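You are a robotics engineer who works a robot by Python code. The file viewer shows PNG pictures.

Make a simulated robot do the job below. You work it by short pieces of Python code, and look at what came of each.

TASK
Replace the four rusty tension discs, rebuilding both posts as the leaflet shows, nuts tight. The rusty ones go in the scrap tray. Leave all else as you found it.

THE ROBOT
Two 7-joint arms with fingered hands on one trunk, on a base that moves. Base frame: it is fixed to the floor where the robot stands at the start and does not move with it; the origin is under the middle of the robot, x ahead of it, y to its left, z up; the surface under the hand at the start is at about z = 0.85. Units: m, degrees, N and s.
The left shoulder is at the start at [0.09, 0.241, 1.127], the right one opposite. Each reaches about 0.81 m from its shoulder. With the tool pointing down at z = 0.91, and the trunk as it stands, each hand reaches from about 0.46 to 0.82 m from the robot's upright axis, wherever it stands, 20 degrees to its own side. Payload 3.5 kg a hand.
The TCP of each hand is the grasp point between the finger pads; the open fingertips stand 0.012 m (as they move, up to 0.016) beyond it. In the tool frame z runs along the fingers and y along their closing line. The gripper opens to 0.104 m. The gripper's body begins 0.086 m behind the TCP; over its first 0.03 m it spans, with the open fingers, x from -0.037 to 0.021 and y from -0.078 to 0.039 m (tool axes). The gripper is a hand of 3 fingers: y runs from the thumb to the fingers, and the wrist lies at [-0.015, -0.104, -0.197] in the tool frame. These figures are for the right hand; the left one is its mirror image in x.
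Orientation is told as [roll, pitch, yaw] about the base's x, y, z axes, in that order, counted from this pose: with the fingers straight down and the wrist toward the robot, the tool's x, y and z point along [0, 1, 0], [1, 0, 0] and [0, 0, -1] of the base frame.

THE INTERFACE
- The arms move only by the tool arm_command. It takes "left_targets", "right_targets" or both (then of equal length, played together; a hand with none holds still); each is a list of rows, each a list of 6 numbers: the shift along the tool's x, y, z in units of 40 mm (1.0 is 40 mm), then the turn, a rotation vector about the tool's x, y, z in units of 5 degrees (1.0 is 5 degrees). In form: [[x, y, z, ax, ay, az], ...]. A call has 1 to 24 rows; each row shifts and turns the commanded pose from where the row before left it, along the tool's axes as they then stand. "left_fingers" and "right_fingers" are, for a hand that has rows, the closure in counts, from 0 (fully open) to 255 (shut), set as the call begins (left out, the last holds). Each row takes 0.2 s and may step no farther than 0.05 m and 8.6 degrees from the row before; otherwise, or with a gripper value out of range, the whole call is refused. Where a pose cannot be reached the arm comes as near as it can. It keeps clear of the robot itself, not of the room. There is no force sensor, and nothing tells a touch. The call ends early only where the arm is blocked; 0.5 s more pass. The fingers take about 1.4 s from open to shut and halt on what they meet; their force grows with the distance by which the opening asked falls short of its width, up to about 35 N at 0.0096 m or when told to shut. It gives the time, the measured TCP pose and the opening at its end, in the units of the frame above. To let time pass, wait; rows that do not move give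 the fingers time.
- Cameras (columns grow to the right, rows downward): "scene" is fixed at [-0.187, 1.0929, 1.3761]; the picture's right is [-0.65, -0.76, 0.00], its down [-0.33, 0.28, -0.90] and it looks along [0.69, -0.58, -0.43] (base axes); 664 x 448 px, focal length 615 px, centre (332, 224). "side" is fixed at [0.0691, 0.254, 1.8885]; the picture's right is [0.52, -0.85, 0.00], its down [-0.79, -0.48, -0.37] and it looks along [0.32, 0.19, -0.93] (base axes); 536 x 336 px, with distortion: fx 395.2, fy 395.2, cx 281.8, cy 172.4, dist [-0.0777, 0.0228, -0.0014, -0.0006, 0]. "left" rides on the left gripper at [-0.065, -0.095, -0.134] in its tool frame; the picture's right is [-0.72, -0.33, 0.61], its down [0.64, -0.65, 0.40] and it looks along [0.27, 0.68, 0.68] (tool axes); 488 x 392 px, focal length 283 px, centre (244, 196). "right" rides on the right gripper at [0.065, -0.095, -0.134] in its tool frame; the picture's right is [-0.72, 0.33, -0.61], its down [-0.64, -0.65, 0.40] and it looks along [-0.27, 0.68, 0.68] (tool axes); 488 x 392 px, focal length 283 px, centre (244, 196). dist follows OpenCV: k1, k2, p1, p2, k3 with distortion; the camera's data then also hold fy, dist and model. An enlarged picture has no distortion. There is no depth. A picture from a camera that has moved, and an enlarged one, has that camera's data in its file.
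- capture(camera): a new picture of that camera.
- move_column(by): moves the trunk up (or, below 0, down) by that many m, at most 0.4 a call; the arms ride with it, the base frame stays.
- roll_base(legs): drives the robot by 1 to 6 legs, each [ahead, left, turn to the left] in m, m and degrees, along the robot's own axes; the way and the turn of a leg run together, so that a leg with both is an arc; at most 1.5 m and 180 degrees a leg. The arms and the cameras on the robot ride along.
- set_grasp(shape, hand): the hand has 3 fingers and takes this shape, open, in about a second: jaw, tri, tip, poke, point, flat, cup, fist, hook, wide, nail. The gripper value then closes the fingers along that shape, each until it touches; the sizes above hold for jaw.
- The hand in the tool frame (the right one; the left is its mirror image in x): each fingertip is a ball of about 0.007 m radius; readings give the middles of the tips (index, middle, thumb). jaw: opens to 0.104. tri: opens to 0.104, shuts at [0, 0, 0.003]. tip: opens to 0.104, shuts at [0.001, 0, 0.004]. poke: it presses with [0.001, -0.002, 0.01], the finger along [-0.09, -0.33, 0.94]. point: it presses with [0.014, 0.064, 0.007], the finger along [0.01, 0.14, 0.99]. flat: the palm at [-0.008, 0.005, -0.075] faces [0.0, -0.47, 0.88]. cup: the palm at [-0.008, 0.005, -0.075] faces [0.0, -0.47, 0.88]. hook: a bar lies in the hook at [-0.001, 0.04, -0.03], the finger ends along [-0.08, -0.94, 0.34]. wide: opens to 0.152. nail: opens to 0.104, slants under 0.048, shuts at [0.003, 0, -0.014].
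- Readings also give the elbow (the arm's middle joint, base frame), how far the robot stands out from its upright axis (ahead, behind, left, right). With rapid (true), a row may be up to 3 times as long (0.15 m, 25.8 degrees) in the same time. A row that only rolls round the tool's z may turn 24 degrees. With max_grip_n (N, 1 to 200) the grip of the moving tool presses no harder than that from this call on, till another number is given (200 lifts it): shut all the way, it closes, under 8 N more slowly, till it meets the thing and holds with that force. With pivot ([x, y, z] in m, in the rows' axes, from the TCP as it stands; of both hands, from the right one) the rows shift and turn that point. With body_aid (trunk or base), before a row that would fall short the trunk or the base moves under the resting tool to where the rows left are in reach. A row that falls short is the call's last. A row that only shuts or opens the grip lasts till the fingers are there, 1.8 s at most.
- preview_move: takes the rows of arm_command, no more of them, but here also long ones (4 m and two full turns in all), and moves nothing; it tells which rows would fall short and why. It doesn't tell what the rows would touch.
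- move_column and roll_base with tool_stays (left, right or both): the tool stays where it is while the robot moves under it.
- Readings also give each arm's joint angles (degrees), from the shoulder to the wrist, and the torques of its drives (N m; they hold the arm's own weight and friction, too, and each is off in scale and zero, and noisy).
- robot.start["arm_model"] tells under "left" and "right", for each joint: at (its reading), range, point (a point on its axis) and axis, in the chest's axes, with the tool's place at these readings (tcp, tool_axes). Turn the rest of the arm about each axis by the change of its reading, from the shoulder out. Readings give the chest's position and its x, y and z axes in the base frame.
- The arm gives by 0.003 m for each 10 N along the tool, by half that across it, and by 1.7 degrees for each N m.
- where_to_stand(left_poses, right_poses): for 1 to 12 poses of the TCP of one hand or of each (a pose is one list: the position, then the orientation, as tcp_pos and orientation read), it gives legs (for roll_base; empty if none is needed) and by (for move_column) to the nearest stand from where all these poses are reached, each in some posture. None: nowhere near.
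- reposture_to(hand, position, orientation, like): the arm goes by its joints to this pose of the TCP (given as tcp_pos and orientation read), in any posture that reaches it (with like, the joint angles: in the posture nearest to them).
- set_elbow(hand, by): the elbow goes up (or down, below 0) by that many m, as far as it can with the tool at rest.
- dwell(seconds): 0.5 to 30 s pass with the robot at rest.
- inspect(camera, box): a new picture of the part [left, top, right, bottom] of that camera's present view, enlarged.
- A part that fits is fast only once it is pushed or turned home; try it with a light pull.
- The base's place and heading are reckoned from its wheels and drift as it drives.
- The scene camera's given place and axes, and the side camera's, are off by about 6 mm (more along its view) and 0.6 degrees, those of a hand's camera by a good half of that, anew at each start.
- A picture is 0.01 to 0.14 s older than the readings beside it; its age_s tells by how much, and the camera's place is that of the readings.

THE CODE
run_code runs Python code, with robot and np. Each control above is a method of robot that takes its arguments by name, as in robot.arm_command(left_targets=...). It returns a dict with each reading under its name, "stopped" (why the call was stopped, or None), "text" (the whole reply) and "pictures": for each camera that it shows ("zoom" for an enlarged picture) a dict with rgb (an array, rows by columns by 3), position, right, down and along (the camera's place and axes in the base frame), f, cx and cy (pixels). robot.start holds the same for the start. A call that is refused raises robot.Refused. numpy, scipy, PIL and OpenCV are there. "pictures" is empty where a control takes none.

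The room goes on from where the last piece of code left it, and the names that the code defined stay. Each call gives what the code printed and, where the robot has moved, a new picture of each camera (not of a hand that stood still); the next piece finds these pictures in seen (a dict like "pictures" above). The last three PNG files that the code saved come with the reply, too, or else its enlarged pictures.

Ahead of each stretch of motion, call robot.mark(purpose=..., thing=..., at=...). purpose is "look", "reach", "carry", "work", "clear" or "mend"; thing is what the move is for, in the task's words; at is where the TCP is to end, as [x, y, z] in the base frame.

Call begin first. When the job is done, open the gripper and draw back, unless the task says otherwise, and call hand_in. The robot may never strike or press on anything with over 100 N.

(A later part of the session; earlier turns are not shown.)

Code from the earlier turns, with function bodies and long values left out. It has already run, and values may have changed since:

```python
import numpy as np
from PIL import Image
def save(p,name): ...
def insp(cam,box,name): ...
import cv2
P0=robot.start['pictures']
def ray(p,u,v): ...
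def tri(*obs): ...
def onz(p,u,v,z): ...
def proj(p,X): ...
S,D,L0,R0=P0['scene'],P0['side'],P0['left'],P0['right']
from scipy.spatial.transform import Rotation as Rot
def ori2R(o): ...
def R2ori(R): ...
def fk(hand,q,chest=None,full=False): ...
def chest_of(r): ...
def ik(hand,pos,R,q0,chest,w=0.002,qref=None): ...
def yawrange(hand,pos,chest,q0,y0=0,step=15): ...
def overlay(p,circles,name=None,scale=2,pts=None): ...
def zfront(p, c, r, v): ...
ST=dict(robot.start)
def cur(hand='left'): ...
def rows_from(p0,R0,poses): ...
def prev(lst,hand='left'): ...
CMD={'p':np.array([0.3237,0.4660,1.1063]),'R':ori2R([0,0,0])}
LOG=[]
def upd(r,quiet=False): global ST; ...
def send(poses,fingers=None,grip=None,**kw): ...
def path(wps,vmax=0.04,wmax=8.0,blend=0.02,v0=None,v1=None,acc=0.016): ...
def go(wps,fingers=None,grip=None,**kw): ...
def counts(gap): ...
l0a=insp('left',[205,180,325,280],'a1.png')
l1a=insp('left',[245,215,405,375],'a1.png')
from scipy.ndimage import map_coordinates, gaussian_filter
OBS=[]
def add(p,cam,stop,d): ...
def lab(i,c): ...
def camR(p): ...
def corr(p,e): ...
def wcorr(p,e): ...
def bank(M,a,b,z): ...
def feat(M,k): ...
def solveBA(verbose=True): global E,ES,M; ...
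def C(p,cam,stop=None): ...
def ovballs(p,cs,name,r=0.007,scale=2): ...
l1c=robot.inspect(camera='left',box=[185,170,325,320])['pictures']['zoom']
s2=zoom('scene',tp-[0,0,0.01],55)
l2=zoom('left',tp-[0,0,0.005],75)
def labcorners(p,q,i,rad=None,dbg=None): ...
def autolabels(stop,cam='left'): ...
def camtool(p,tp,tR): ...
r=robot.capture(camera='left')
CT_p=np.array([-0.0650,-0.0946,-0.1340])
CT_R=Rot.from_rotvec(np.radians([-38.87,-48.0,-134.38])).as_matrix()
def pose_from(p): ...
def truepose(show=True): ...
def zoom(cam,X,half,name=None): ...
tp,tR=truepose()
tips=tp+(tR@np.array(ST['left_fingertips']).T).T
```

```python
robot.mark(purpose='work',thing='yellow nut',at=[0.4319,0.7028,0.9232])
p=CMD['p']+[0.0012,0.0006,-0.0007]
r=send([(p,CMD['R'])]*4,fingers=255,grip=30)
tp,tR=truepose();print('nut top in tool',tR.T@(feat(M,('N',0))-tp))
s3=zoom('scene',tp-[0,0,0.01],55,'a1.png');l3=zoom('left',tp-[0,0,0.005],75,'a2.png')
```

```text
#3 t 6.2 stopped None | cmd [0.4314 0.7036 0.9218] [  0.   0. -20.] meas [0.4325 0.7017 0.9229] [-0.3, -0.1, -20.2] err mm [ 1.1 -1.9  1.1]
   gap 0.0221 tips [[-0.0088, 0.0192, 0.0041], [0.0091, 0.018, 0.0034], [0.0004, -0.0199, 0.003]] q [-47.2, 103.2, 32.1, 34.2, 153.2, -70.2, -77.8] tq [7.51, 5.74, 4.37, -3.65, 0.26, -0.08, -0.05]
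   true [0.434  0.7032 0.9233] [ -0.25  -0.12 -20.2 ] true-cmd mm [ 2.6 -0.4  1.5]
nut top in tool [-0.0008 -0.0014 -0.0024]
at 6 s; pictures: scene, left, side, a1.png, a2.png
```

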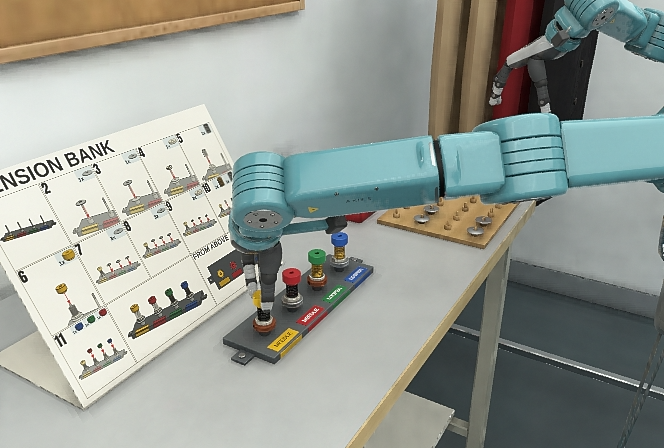

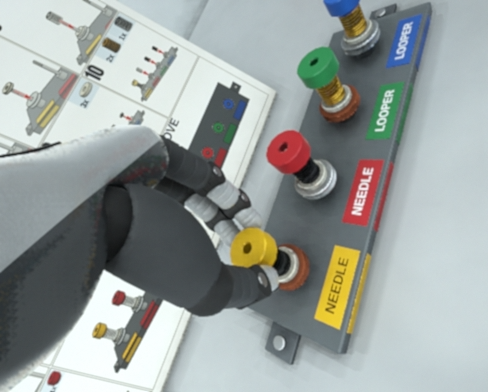

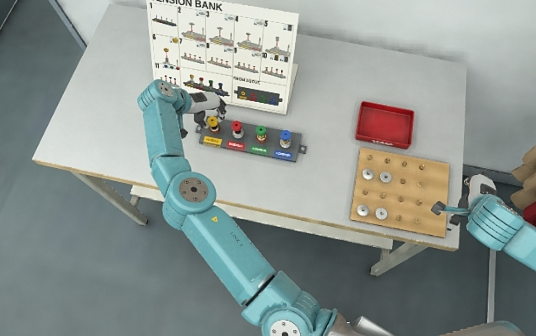

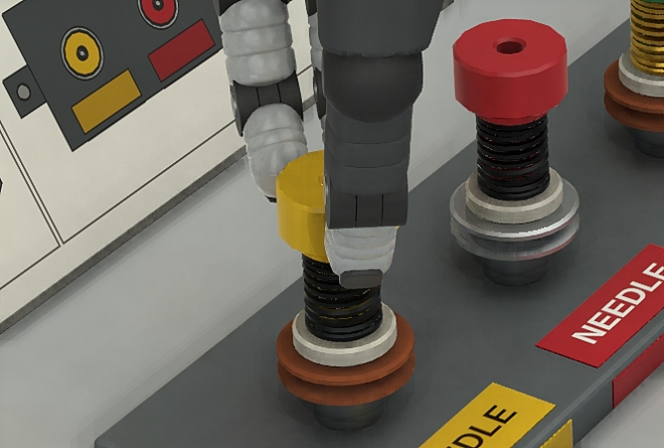

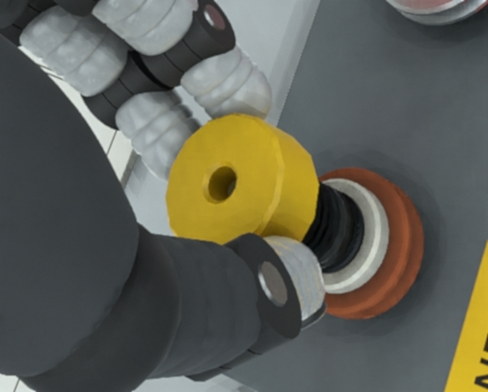

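```python
print(autolabels(3))
def yaw_of(R): return R2ori(R)[2]
def stroke(y0,y1,dz=0.,dp=(0,0),step=8.5,ease=True):
    n=int(np.ceil(abs(y1-y0)/step))
    w=np.ones(n+2 if ease else n)
    if ease: w[0]=0.4;w[1]=0.8;w[-1]=0.45;w[-2]=0.85
    s=np.cumsum(w)/w.sum()
    return [(CMD['p']+np.array([dp[0],dp[1],dz])*u,ori2R([0,0,y0+(y1-y0)*u])) for u in s]
ps=stroke(-20,140,dz=0.001)
print(len(ps),robot.preview_move(left_targets=rows_from(CMD['p'],CMD['R'],ps))['text'])
r=send(ps)
tp,tR=truepose()
s4=zoom('scene',[0.4324,0.703,0.905],55,'a1.png');l4=zoom('left',tp-[0,0,0.005],75,'a2.png')
```

```text
0
21 every row is in reach
left fingertips at the last pose, as now bent (base frame): [[0.423, 0.722, 0.92], [0.412, 0.708, 0.92], [0.447, 0.69, 0.921]]
#4 t 10.8 stopped None | cmd [0.4314 0.7036 0.9228] [  0.   0. 140.] meas [0.4328 0.7014 0.923 ] [-0.3, -0.2, 140.2] err mm [ 1.4 -2.2  0.2]
   gap 0.0169 tips [[-0.0084, 0.0155, 0.0037], [0.0087, 0.0158, 0.003], [0.0007, -0.0184, 0.0026]] q [-57.7, 122.5, 37.9, 41.5, 90.3, -94.0, 117.8] tq [11.7, 3.22, 3.64, -4.98, -0.81, -0.09, -0.03]
   true [0.4334 0.7026 0.9234] [ -0.24  -0.14 140.17] true-cmd mm [ 2.  -1.   0.6]
at 11 s; pictures: scene, left, side, a1.png, a2.png
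```

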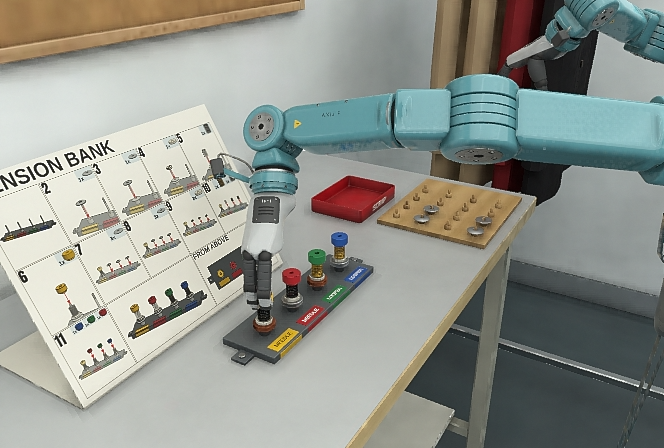

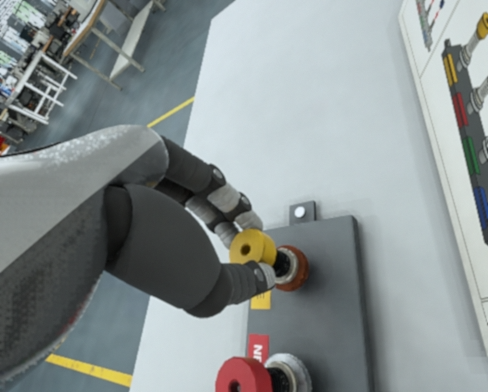

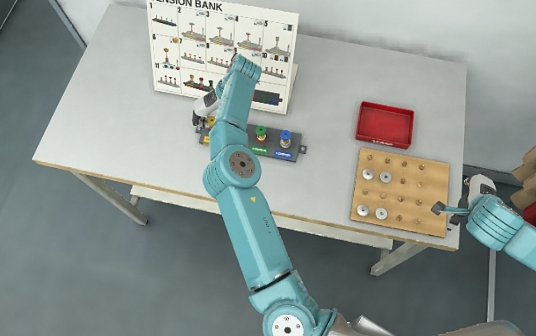

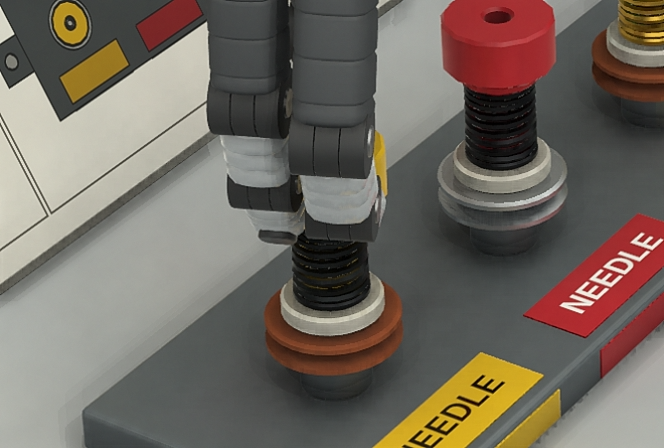

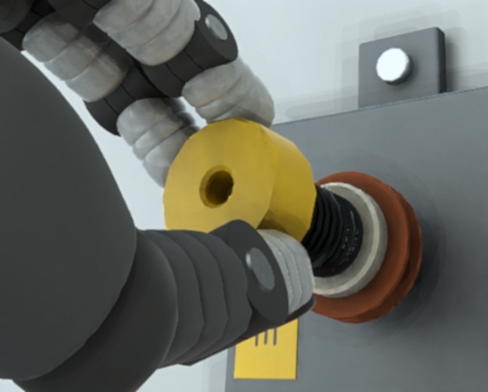

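```python
ps=[(CMD['p'],CMD['R'])]*2+stroke(140,-20,step=16)
r=send(ps,fingers=counts(0.042))
tp,tR=truepose()
s5=zoom('scene',[0.4324,0.703,0.905],55);l5=zoom('left',tp-[0,0,0.005],75)
def nutc(x,y,z): return [(x,y,z,0.013),(x,y,z,0.004),(x,y,z-0.0115,0.014),(x,y,0.8865,0.012)]
overlay(C(s5,'scene'),nutc(M['x'],M['y'],M['zn']),'a1.png');save(l5,'a2.png')
```

```text
#5 t 15.4 stopped None | cmd [0.4314 0.7036 0.9228] [  0.   0. -20.] meas [0.4328 0.7019 0.9233] [0.0, 0.1, -20.0] err mm [ 1.4 -1.7  0.5]
   gap 0.0406 tips [[-0.0081, 0.0281, 0.005], [0.0091, 0.0285, 0.004], [-0.0001, -0.029, 0.0029]] q [-45.8, 103.2, 30.7, 34.7, 153.1, -69.8, -77.5] tq [7.72, 6.12, 4.29, -3.04, 0.34, 0.13, -0.03]
   true [0.432  0.7034 0.9238] [ -0.08   0.12 -20.04] true-cmd mm [ 0.6 -0.2  1. ]
at 15 s; pictures: scene, left, side, a1.png, a2.png
```

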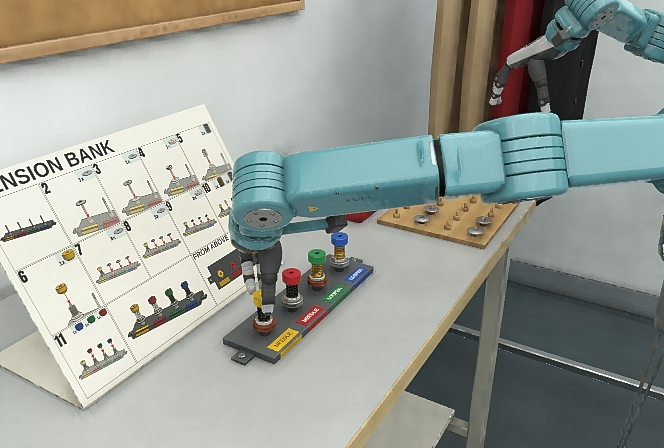

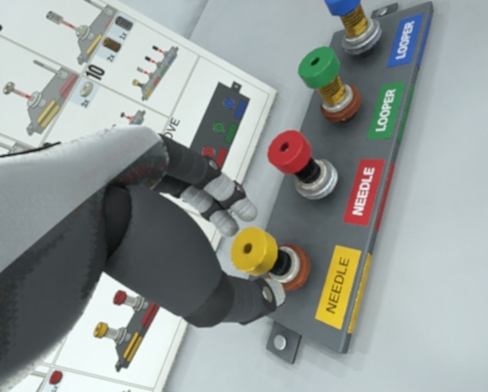

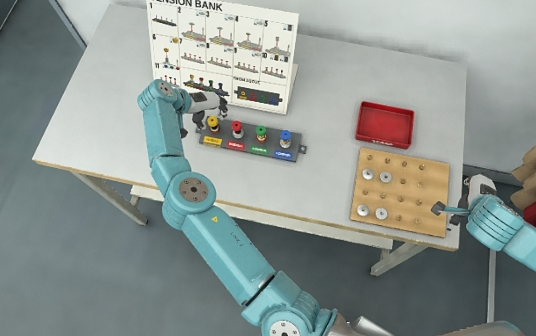

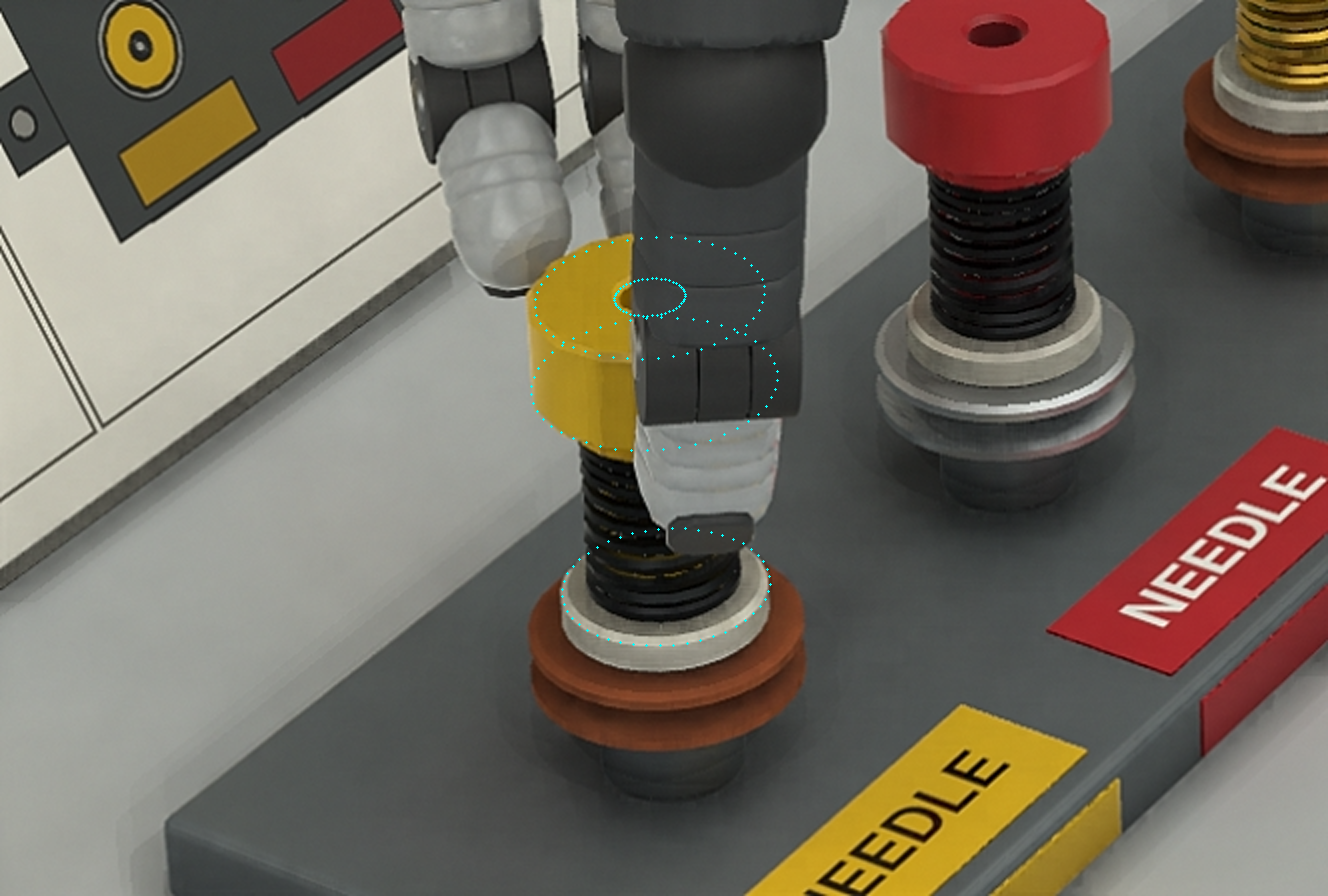

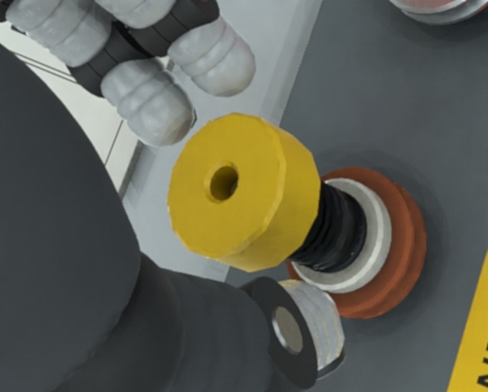

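```python
def warp_to(p,ref):
    s=ref['f']/p['f'];A=np.array([[s,0,ref['cx']-0.5-s*(p['cx']-0.5)],[0,s,ref['cy']-0.5-s*(p['cy']-0.5)]])
    return cv2.warpAffine(np.asarray(p['rgb']).astype('uint8'),A,ref['rgb'].shape[1::-1],flags=cv2.INTER_CUBIC)
a=warp_to(s2,s5)[100:330,250:400];b=np.asarray(s5['rgb']).astype('uint8')[100:330,250:400]
Image.fromarray(cv2.resize(np.hstack([a,b]),None,fx=4,fy=4,interpolation=cv2.INTER_CUBIC)).save('a1.png')
def yel(im): im=im.astype(float);return (im[...,0]+im[...,1])/2-im[...,2]
for col in(25,35,45,55,62):
    o=[]
    for im in(a,b):
        v=yel(im)[:150,col];k=np.where(v>70)[0];t,u=k[0],k[-1]
        o.append((t-(v[t]-70)/(v[t]-v[t-1]),u+(v[u]-70)/(v[u]-v[u+1])))
    print(col,np.round(o,2).ravel())
ims=[cv2.resize(np.asarray(p['rgb']).astype('uint8')[90:290,140:340],None,fx=3,fy=3,interpolation=cv2.INTER_CUBIC) for p in(l2,l3,l4,l5)]
Image.fromarray(np.vstack([np.hstack(ims[:2]),np.hstack(ims[2:])])).save('a2.png')
```

```text
25 [ 33.58 112.48  31.43 110.87]
35 [ 27.87 119.35  26.17 117.98]
45 [ 22.73 125.36  21.   124.25]
55 [ 20.31 129.72  18.67 128.11]
62 [ 18.99 130.65  16.91 129.27]
at 15 s; pictures: a1.png, a2.png
```

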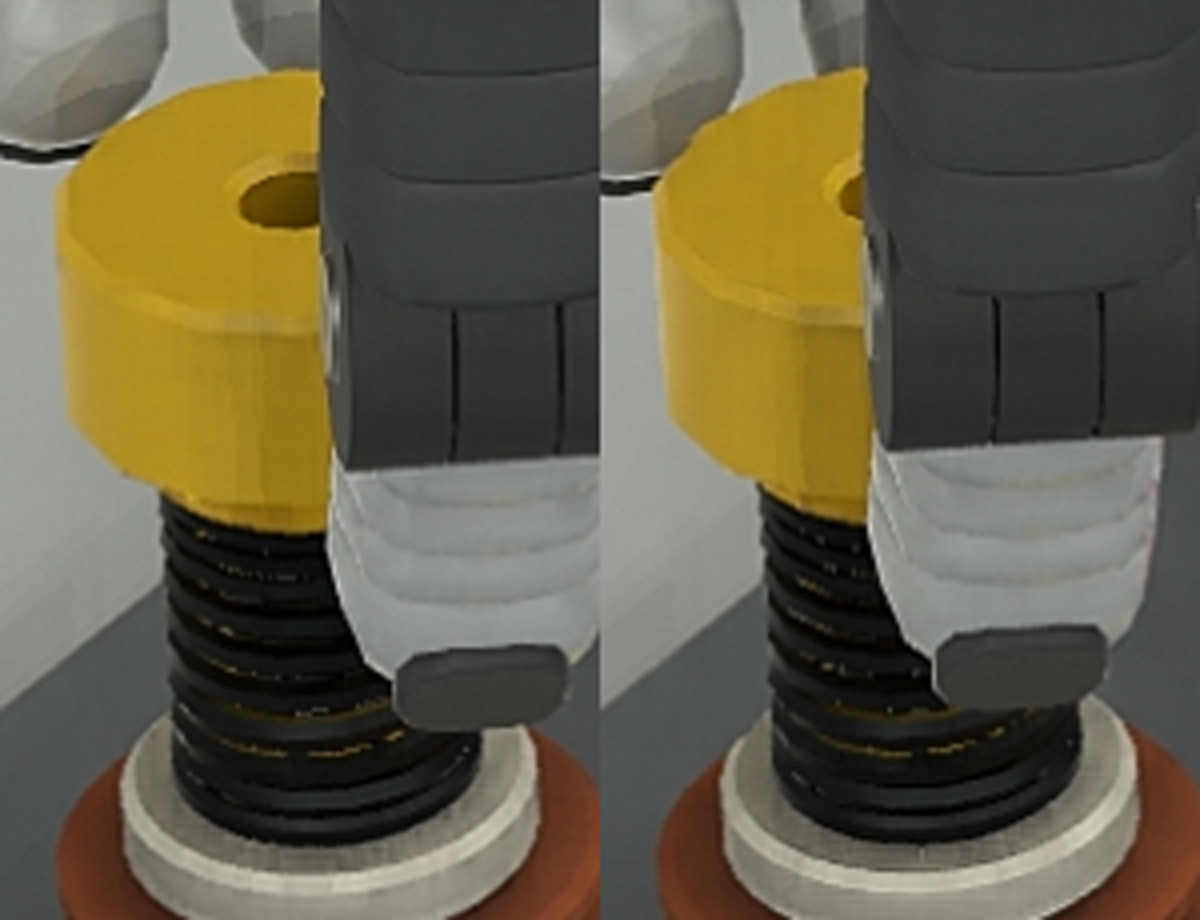

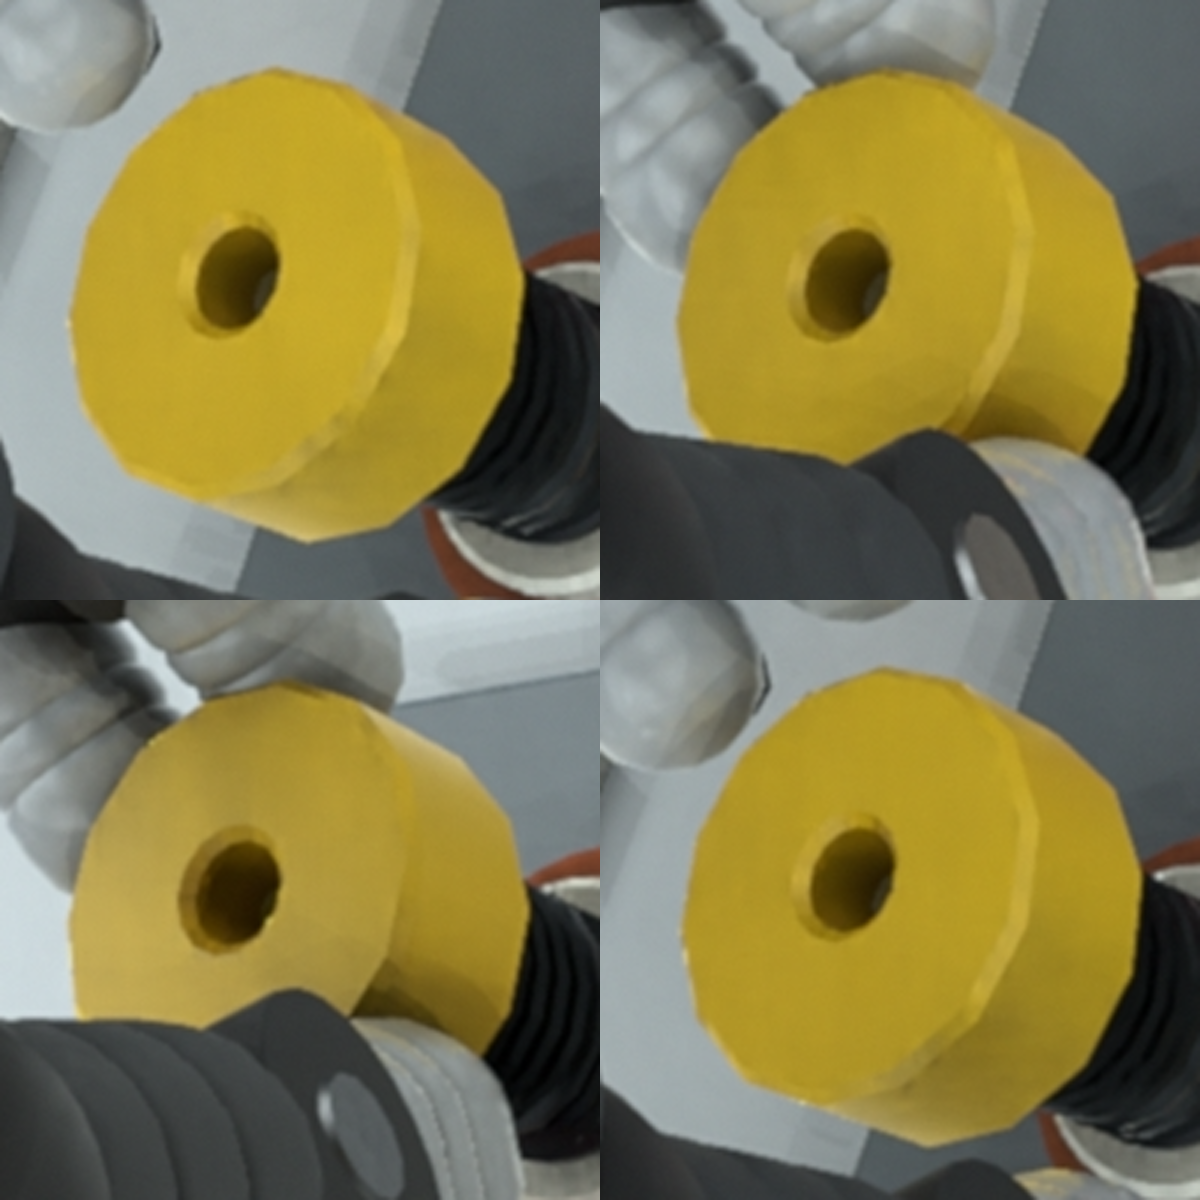

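```python
print(autolabels(5))
def hold(n): return [(CMD['p'].copy(),CMD['R'].copy())]*n
r=send(hold(1),fingers=255,grip=12)
l6a=zoom('left',CMD['p']-[0,0,0.005],75)
r=send(stroke(-20,145,dz=0.0015))
tp,tR=truepose()
s6=zoom('scene',[0.4324,0.703,0.905],55,'a1.png');l6=zoom('left',CMD['p']-[0,0,0.005],75,'a2.png')
```

```text
16
#6 t 16.7 stopped None | cmd [0.4314 0.7036 0.9228] [  0.   0. -20.] meas [0.4327 0.7018 0.9231] [-0.1, 0.1, -20.0] err mm [ 1.3 -1.8  0.3]
   gap 0.022 tips [[-0.0083, 0.0166, 0.0049], [0.009, 0.0172, 0.0029], [-0.0004, -0.0188, 0.0035]] q [-45.7, 103.2, 30.7, 34.7, 153.1, -69.8, -77.4] tq [6.91, 5.93, 4.8, -3.2, 0.38, 0.13, -0.08]
#7 t 21.7 stopped None | cmd [0.4314 0.7036 0.9243] [  0.   0. 145.] meas [0.4318 0.702  0.9247] [0.2, 0.1, 144.9] err mm [ 0.4 -1.6  0.4]
   gap 0.0195 tips [[-0.0076, 0.0163, 0.0037], [0.0093, 0.0161, 0.0036], [-0.0004, -0.0188, 0.0035]] q [-61.3, 126.0, 36.2, 33.2, 96.4, -95.4, 116.9] tq [12.85, 1.49, 2.31, -5.18, -1.14, 0.03, 0.02]
   true [0.4325 0.7024 0.9243] [  0.2    0.17 145.02] true-cmd mm [ 1.1 -1.2  0. ]
at 22 s; pictures: scene, left, side, a1.png, a2.png
```

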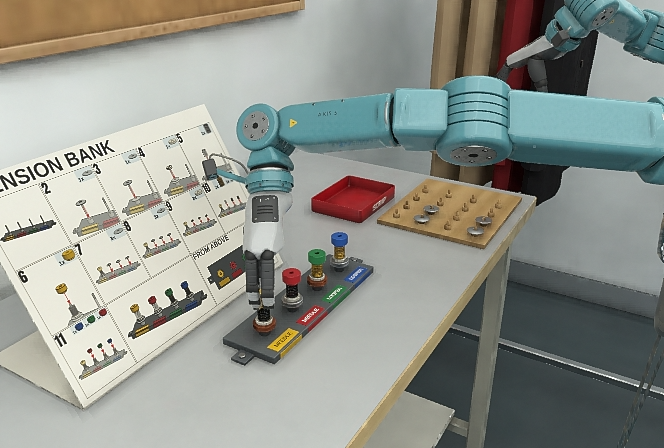

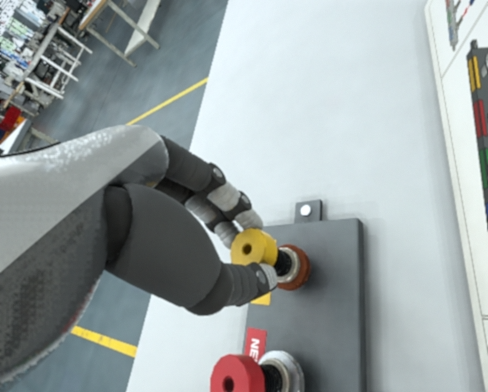

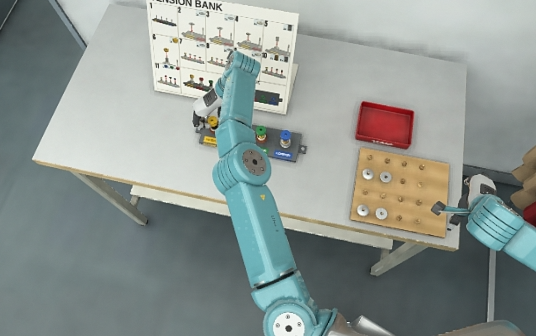

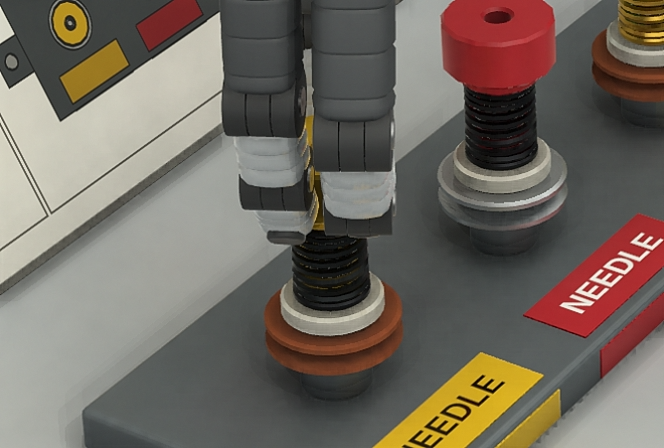

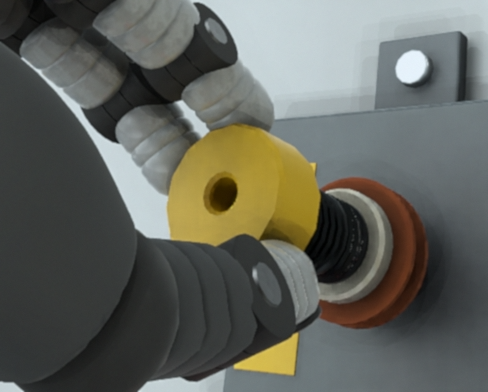

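```python
from scipy import ndimage as ndi
def holecentre(p,guess,w=34):
    im=np.asarray(p['rgb']).astype(float);u,v=map(int,guess)
    g=gaussian_filter(im.max(2),1.0)[v-w:v+w,u-w:u+w]
    th=0.5*np.median(g)+0.5*np.percentile(g,4);m=g<th+0.15*(np.median(g)-th)
    lb,n=ndi.label(m);k=lb[w,w] or (1+np.argmax(ndi.sum(m,lb,range(1,n+1))));m=ndi.binary_fill_holes(lb==k)
    c=ndi.center_of_mass(m);return np.array([c[1]+u-w+.5,c[0]+v-w+.5])
def rustright(p):
    im=np.asarray(p['rgb']).astype(float);f=gaussian_filter((im[...,0]-im[...,1])/(im.sum(2)+20),0.8)[215:285]
    xs=[]
    for row in f:
        k=np.where(row[:470]>0.09)[0]
        if len(k):k=k[-1];xs.append(k+(row[k]-0.09)/(row[k]-row[k+1]))
    return np.mean(sorted(xs)[-12:])
def nuth(p):
    c=holecentre(p,(222,187));x=rustright(p);return np.round(c,1),round(x,1),round((x-c[0])*920/p['f'],1)
for n,p in[('l2',l2),('l3',l3),('l4',l4),('l5',l5),('l6a',l6a),('l6',l6)]:print(n,nuth(p),p['f'],p['cx'],p['cy'])
def HZ(name=None):
    p=robot.inspect(camera='left',box=[180,190,330,310])['pictures']['zoom']
    if name:save(p,name)
    return p
def back(y0,y1,dz=0,gap=0.040):
    ps=hold(2)+stroke(y0,y1,step=17)
    if dz: ps.append((ps[-1][0]+[0,0,dz],ps[-1][1]))
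    return send(ps,fingers=counts(gap))
back(145,-20,dz=-0.001)
p=HZ();print(nuth(p))
send(hold(1),fingers=255,grip=12)
send(stroke(-20,145,dz=0.002))
p=HZ('a2.png');print(nuth(p))
```

```text
l2 (array([219.4, 183.1]), np.float64(419.0), np.float64(200.3)) 916.3 214.8 9.7
l3 (array([222.6, 184.2]), np.float64(423.4), np.float64(201.5)) 916.3 211.6 13.0
l4 (array([218.7, 187.9]), np.float64(422.0), np.float64(204.1)) 916.3 211.6 13.0
l5 (array([224.5, 183.6]), np.float64(426.3), np.float64(202.6)) 916.3 211.6 13.0
l6a (array([220.3, 181.2]), np.float64(422.2), np.float64(202.7)) 916.3 208.4 9.7
l6 (array([222.7, 194.5]), np.float64(427.9), np.float64(205.2)) 920.2 211.5 20.3
#8 t 26.0 stopped None | cmd [0.4314 0.7036 0.9233] [  0.   0. -20.] meas [0.4331 0.7039 0.9249] [0.0, 0.1, -20.0] err mm [1.7 0.3 1.6]
   gap 0.0381 tips [[-0.0091, 0.0268, 0.0038], [0.0101, 0.0271, 0.004], [0.0003, -0.0283, 0.0027]] q [-44.7, 103.9, 27.7, 34.3, 155.2, -69.8, -78.2] tq [7.28, 6.59, 5.07, -3.68, 0.5, -0.03, -0.11]
(array([227. , 190.4]), np.float64(429.8), np.float64(202.8))
#9 t 27.2 stopped None | cmd [0.4314 0.7036 0.9233] [  0.   0. -20.] meas [0.4321 0.703  0.9245] [-0.1, 0.1, -20.0] err mm [ 0.7 -0.6  1.2]
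   gap 0.0194 tips [[-0.008, 0.017, 0.0042], [0.0084, 0.0167, 0.0038], [-0.0004, -0.0193, 0.0035]] q [-44.5, 103.8, 27.6, 34.6, 155.1, -69.7, -77.9] tq [6.76, 6.5, 4.77, -3.76, 0.44, -0.07, -0.09]
#10 t 32.0 stopped None | cmd [0.4314 0.7036 0.9253] [  0.   0. 145.] meas [0.4327 0.7023 0.9257] [0.3, 0.2, 145.4] err mm [ 1.3 -1.3  0.4]
   gap 0.0194 tips [[-0.0077, 0.0172, 0.0033], [0.0089, 0.0167, 0.0035], [-0.0004, -0.0193, 0.0035]] q [-62.8, 126.4, 37.8, 31.6, 96.0, -95.8, 116.5] tq [13.17, 3.24, 3.38, -5.99, -0.97, 0.42, 0.1]
(array([221.4, 195.3]), np.float64(426.4), np.float64(205.0))
at 32 s; pictures: scene, side, a2.png
```

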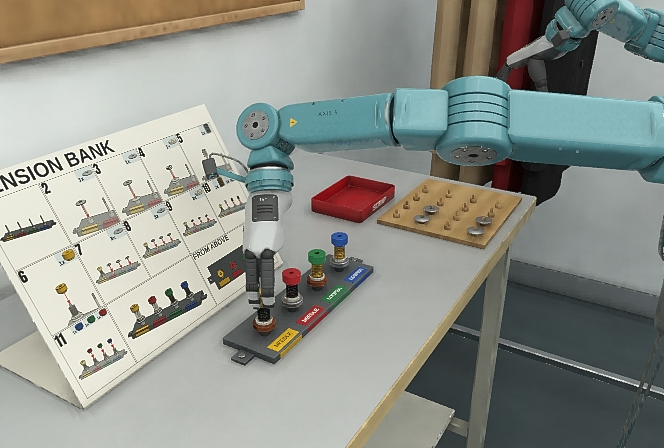

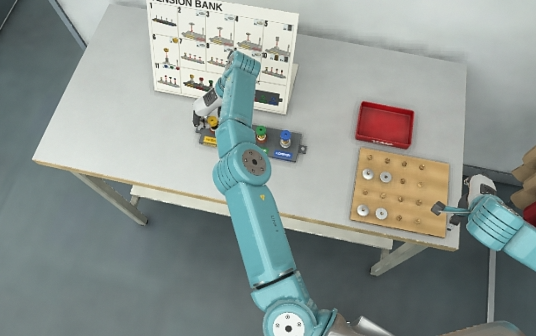

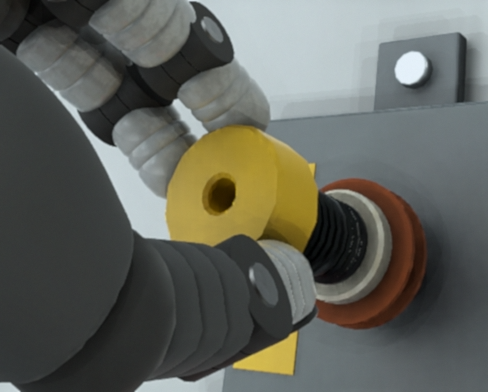

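```python
s7=zoom('scene',[0.4324,0.703,0.905],55)
def crops(ps,box,name,sc=4,ref=None):
    ref=ref or ps[0]
    Image.fromarray(cv2.resize(np.hstack([warp_to(p,ref)[box[1]:box[3],box[0]:box[2]] for p in ps]),None,fx=sc,fy=sc,interpolation=cv2.INTER_CUBIC)).save(name)
crops([s2,s4,s6,s7],[280,100,380,330],'a1.png',ref=s7)
ims=[cv2.resize(np.asarray(q['rgb']).astype('uint8')[100:300,150:350],None,fx=3,fy=3,interpolation=cv2.INTER_CUBIC) for q in(l6a,l6,p)]
Image.fromarray(np.hstack(ims)).save('a2.png')
```

```text
at 32 s; pictures: a1.png, a2.png
```

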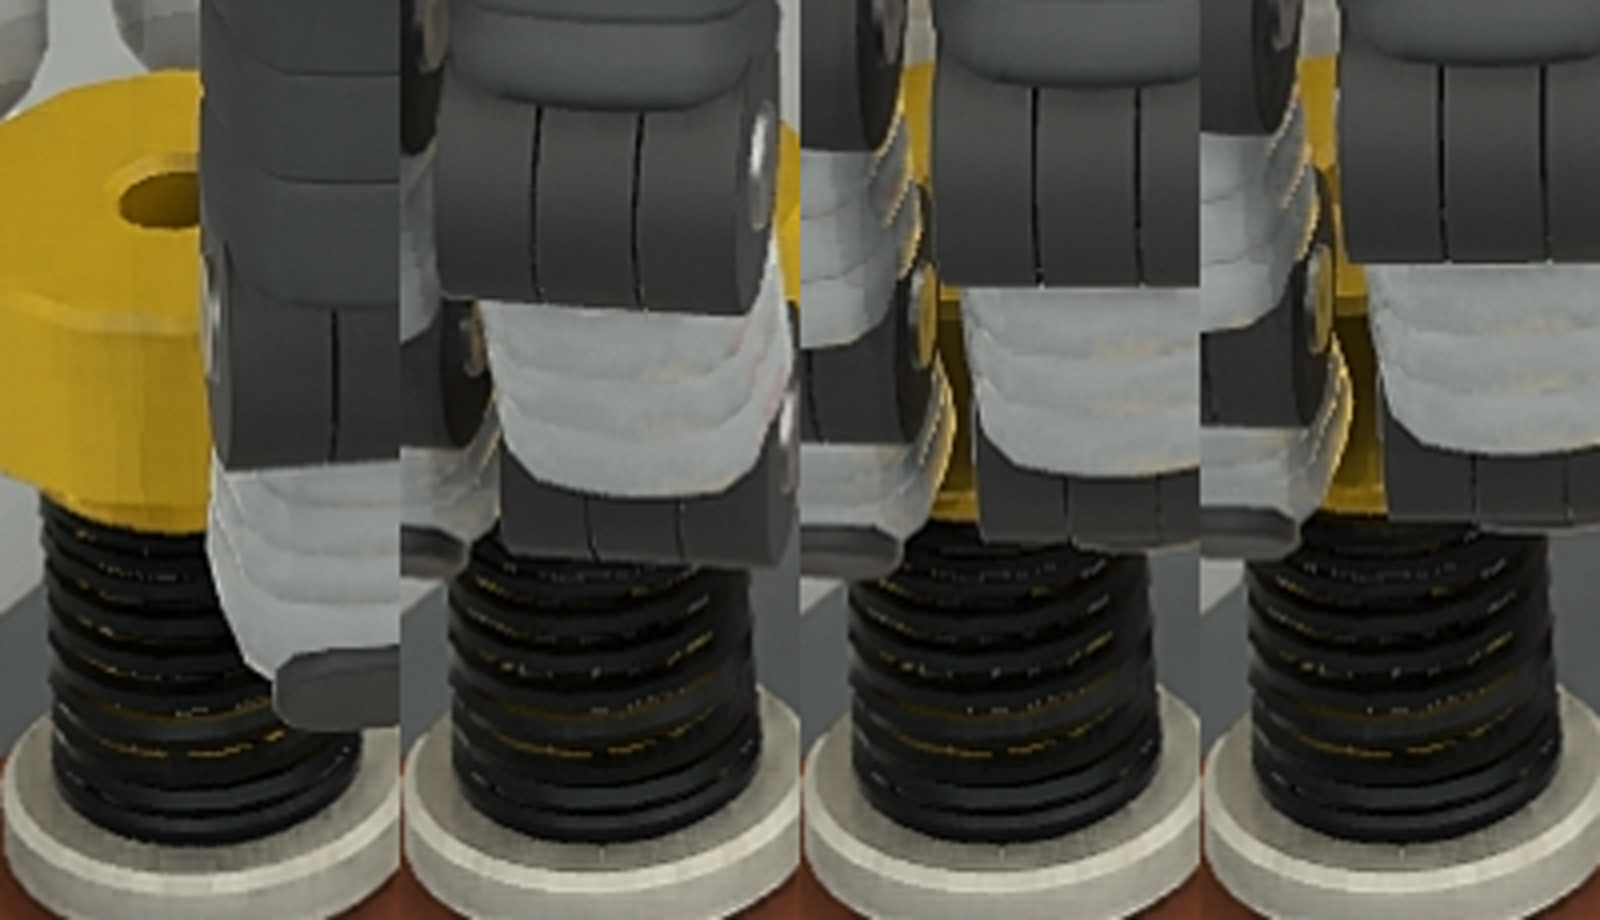

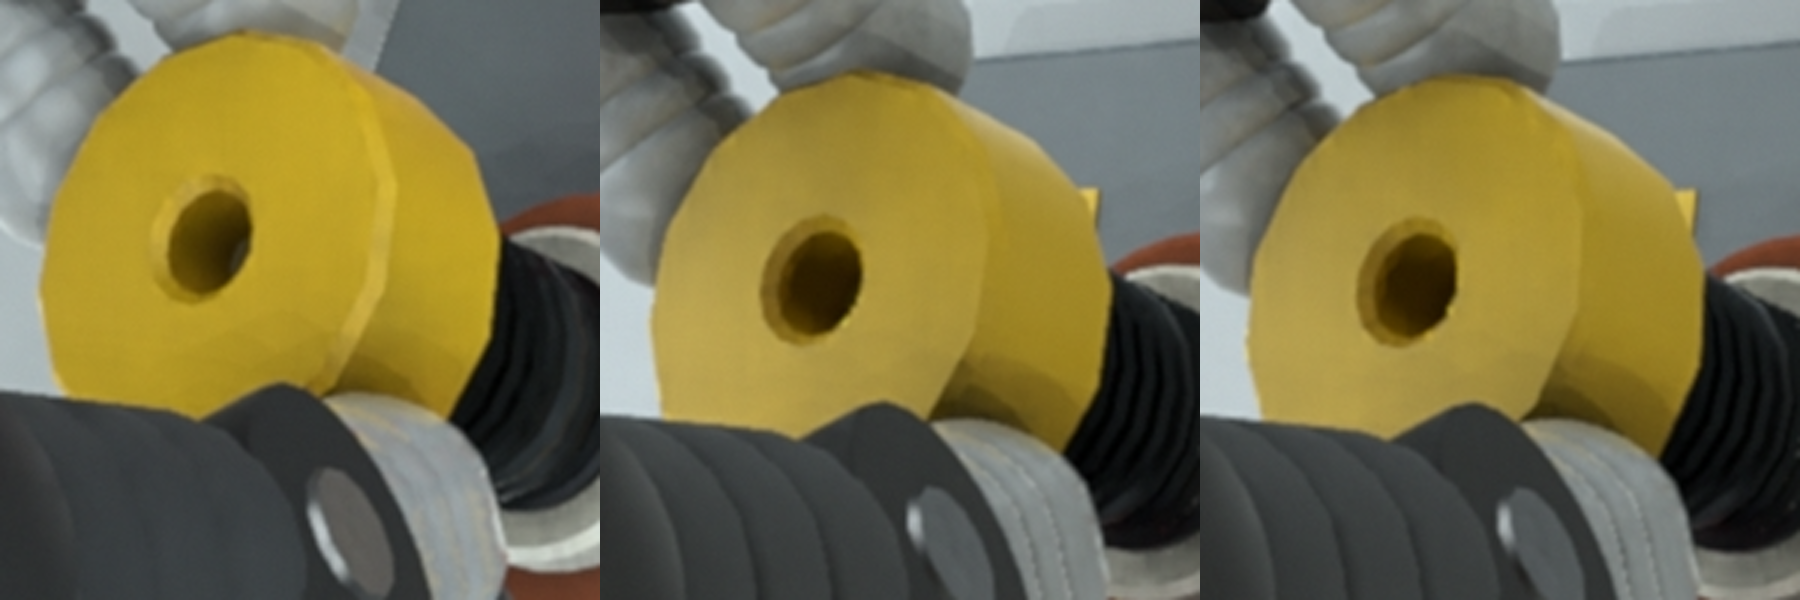

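```python
def rise(p,ref,cols,box,f=yel,th=70):
    a=warp_to(ref,p)[box[1]:box[3],box[0]:box[2]];b=np.asarray(p['rgb']).astype('uint8')[box[1]:box[3],box[0]:box[2]];d=[]
    for col in cols:
        o=[]
        for im in(a,b):
            v=f(im)[:,col];k=np.where(v>th)[0]
            if not len(k) or k[0]==0 or k[-1]==len(v)-1:break
            t,u=k[0],k[-1];o.append((t-(v[t]-th)/(v[t]-v[t-1]),u+(v[u]-th)/(v[u]-v[u+1])))
        if len(o)==2:d.append(np.subtract(*o))
    return np.round(np.median(d,0)/3.67,2)
def SY(): return zoom('scene',[0.4324,0.703,0.905],55)
def riseY(p=None): return rise(p or SY(),s2,range(32,60),[250,70,400,250])
def collar(p,ref=s2):
    o=[]
    for q in(ref,p):
        v=yel(warp_to(q,s7))[180:250,313:320].mean(1);k=np.where(v>40)[0];o.append(k[-1]+(v[k[-1]]-40)/(v[k[-1]]-v[k[-1]+1]))
    return round((o[0]-o[1])/3.67,2)
print('collar',collar(s6),collar(s7))
back(145,-24,dz=-0.0015);print('rise',riseY())
send(hold(1),fingers=255,grip=20)
send(stroke(-24,146,dz=0.002));s8=SY();print('collar',collar(s8))
save(s8,'a1.png');p=HZ('a2.png');print(nuth(p))
```

```text
collar 0.92 1.24
#11 t 36.5 stopped None | cmd [0.4314 0.7036 0.9238] [  0.   0. -24.] meas [0.4307 0.7035 0.9267] [0.2, -0.3, -24.0] err mm [-0.7 -0.1  2.9]
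   gap 0.0377 tips [[-0.0086, 0.0274, 0.0038], [0.0092, 0.0267, 0.0046], [-0.0002, -0.0283, 0.0031]] q [-49.8, 106.3, 27.4, 29.0, 162.0, -74.2, -84.3] tq [7.99, 5.05, 4.02, -3.68, 0.35, 0.08, -0.01]
rise [1.39 1.31]
#12 t 38.1 stopped None | cmd [0.4314 0.7036 0.9238] [  0.   0. -24.] meas [0.4316 0.703  0.9254] [0.1, -0.3, -23.9] err mm [ 0.2 -0.6  1.6]
   gap 0.0192 tips [[-0.0085, 0.017, 0.0039], [0.0094, 0.017, 0.0044], [0.0003, -0.0159, 0.0028]] q [-49.8, 106.2, 27.4, 29.1, 162.0, -74.1, -84.1] tq [8.12, 5.62, 4.06, -4.27, 0.45, 0.02, -0.11]
#13 t 43.0 stopped None | cmd [0.4314 0.7036 0.9258] [  0.   0. 146.] meas [0.4328 0.7023 0.9265] [0.2, 0.0, 146.0] err mm [ 1.4 -1.3  0.7]
   gap 0.0178 tips [[-0.0091, 0.0164, 0.0041], [0.0106, 0.0159, 0.0038], [-0.0001, -0.0185, 0.0035]] q [-63.0, 126.6, 38.7, 30.8, 95.4, -96.6, 116.5] tq [13.3, 1.73, 2.95, -5.28, -1.11, -0.06, 0.01]
collar 1.73
(array([218.5, 193.9]), np.float64(424.9), np.float64(206.4))
at 43 s; pictures: scene, side, a1.png, a2.png
```

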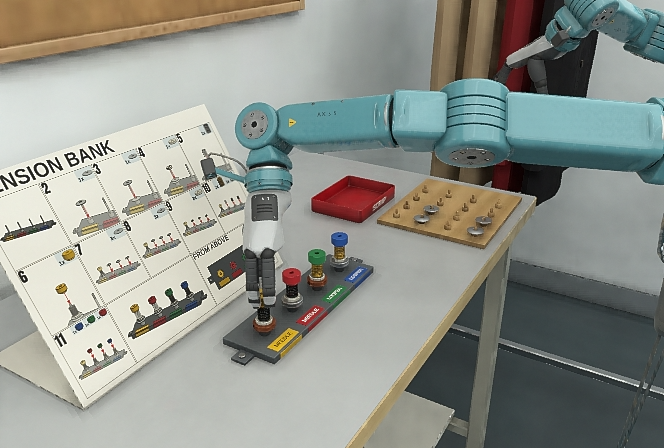

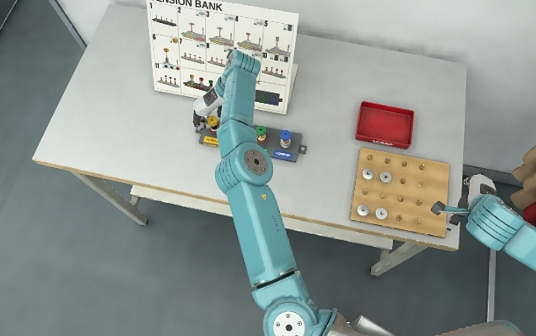

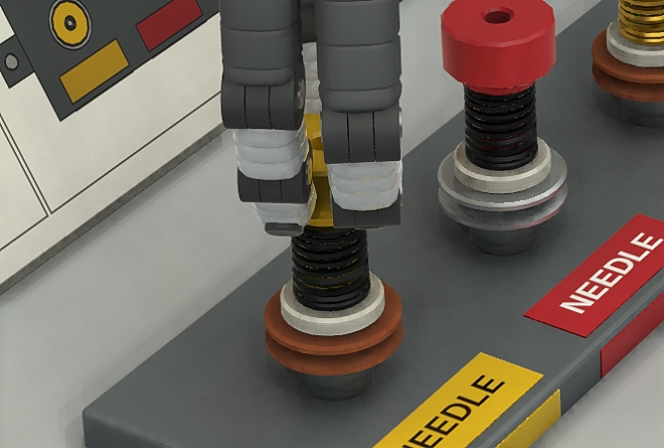

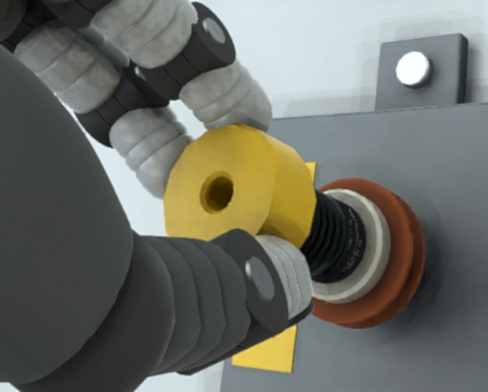

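```python
TURN=660.;ylast=146
import io,contextlib
def quiet(f,*a,**k):
    b=io.StringIO()
    with contextlib.redirect_stdout(b): r=f(*a,**k)
    if r.get('stopped') or 'short' in r['text']: print(b.getvalue());raise RuntimeError('stopped')
    return r
def cycleY():
    global TURN,ylast
    quiet(back,ylast,-20,dz=-0.00155);h0=riseY()
    quiet(send,hold(1),fingers=255,grip=12)
    quiet(send,stroke(-20,146,dz=0.002));ylast=146;TURN+=166
    s=SY();c=collar(s);print('before',h0,'turned',TURN,'expected',round(TURN/360,2),'collar',c,'gap',ST['left_finger_gap'],'z',CMD['p'][2]);save(s,'a1.png')
    return c-TURN/360,h0
for k in range(3):
    d,h0=cycleY()
    if abs(d)>0.4:break
p=HZ('a2.png')
```

```text
before [1.88 1.78] turned 826.0 expected 2.29 collar 2.2 gap 0.0207 z 0.9262499999999999
before [2.43 2.16] turned 992.0 expected 2.76 collar 2.7 gap 0.0213 z 0.9266999999999999
before [2.84 2.7 ] turned 1158.0 expected 3.22 collar 3.06 gap 0.0213 z 0.9271499999999998
at 75 s; pictures: scene, left, side, a1.png, a2.png
```

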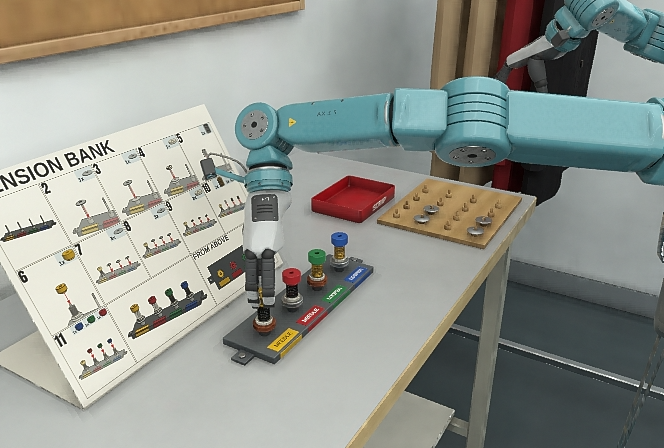

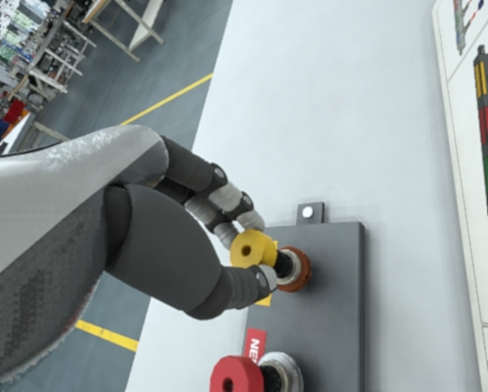

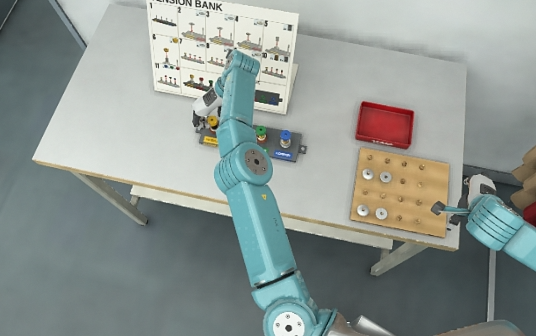

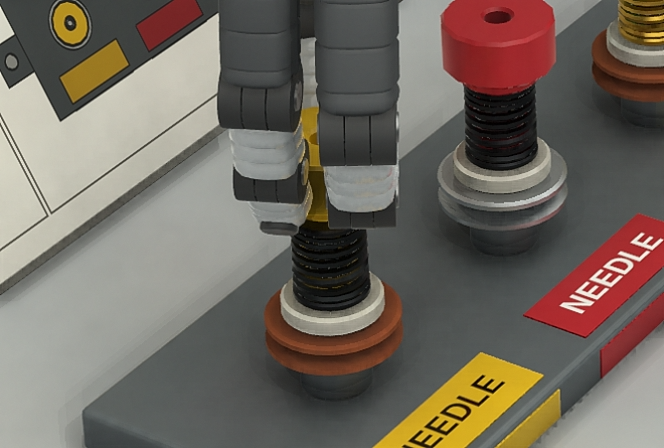

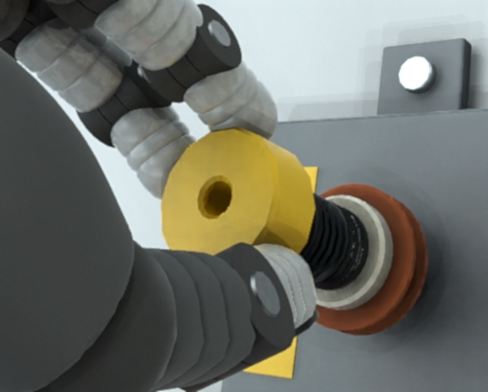

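```python
r=send([(CMD['p']+[0,0,0.0015*k],CMD['R']) for k in(1,2)])
s=SY();print('collar',collar(s));save(s,'a1.png');p=HZ('a2.png');print(nuth(p))
```

```text
#23 t 75.5 stopped None | cmd [0.4314 0.7036 0.9301] [  0.   0. 146.] meas [0.4326 0.7031 0.9275] [0.1, 0.1, 146.1] err mm [ 1.2 -0.5 -2.6]
   gap 0.0213 tips [[-0.0091, 0.0145, 0.0036], [0.0094, 0.0157, 0.0031], [-0.0002, -0.02, 0.0018]] q [-61.5, 126.7, 35.8, 31.6, 97.2, -96.2, 116.9] tq [16.31, 4.67, 3.77, -6.26, -1.05, 0.05, 0.02]
collar 3.07
(array([217.9, 198.8]), np.float64(428.7), np.float64(210.8))
at 76 s; pictures: scene, side, a1.png, a2.png
```

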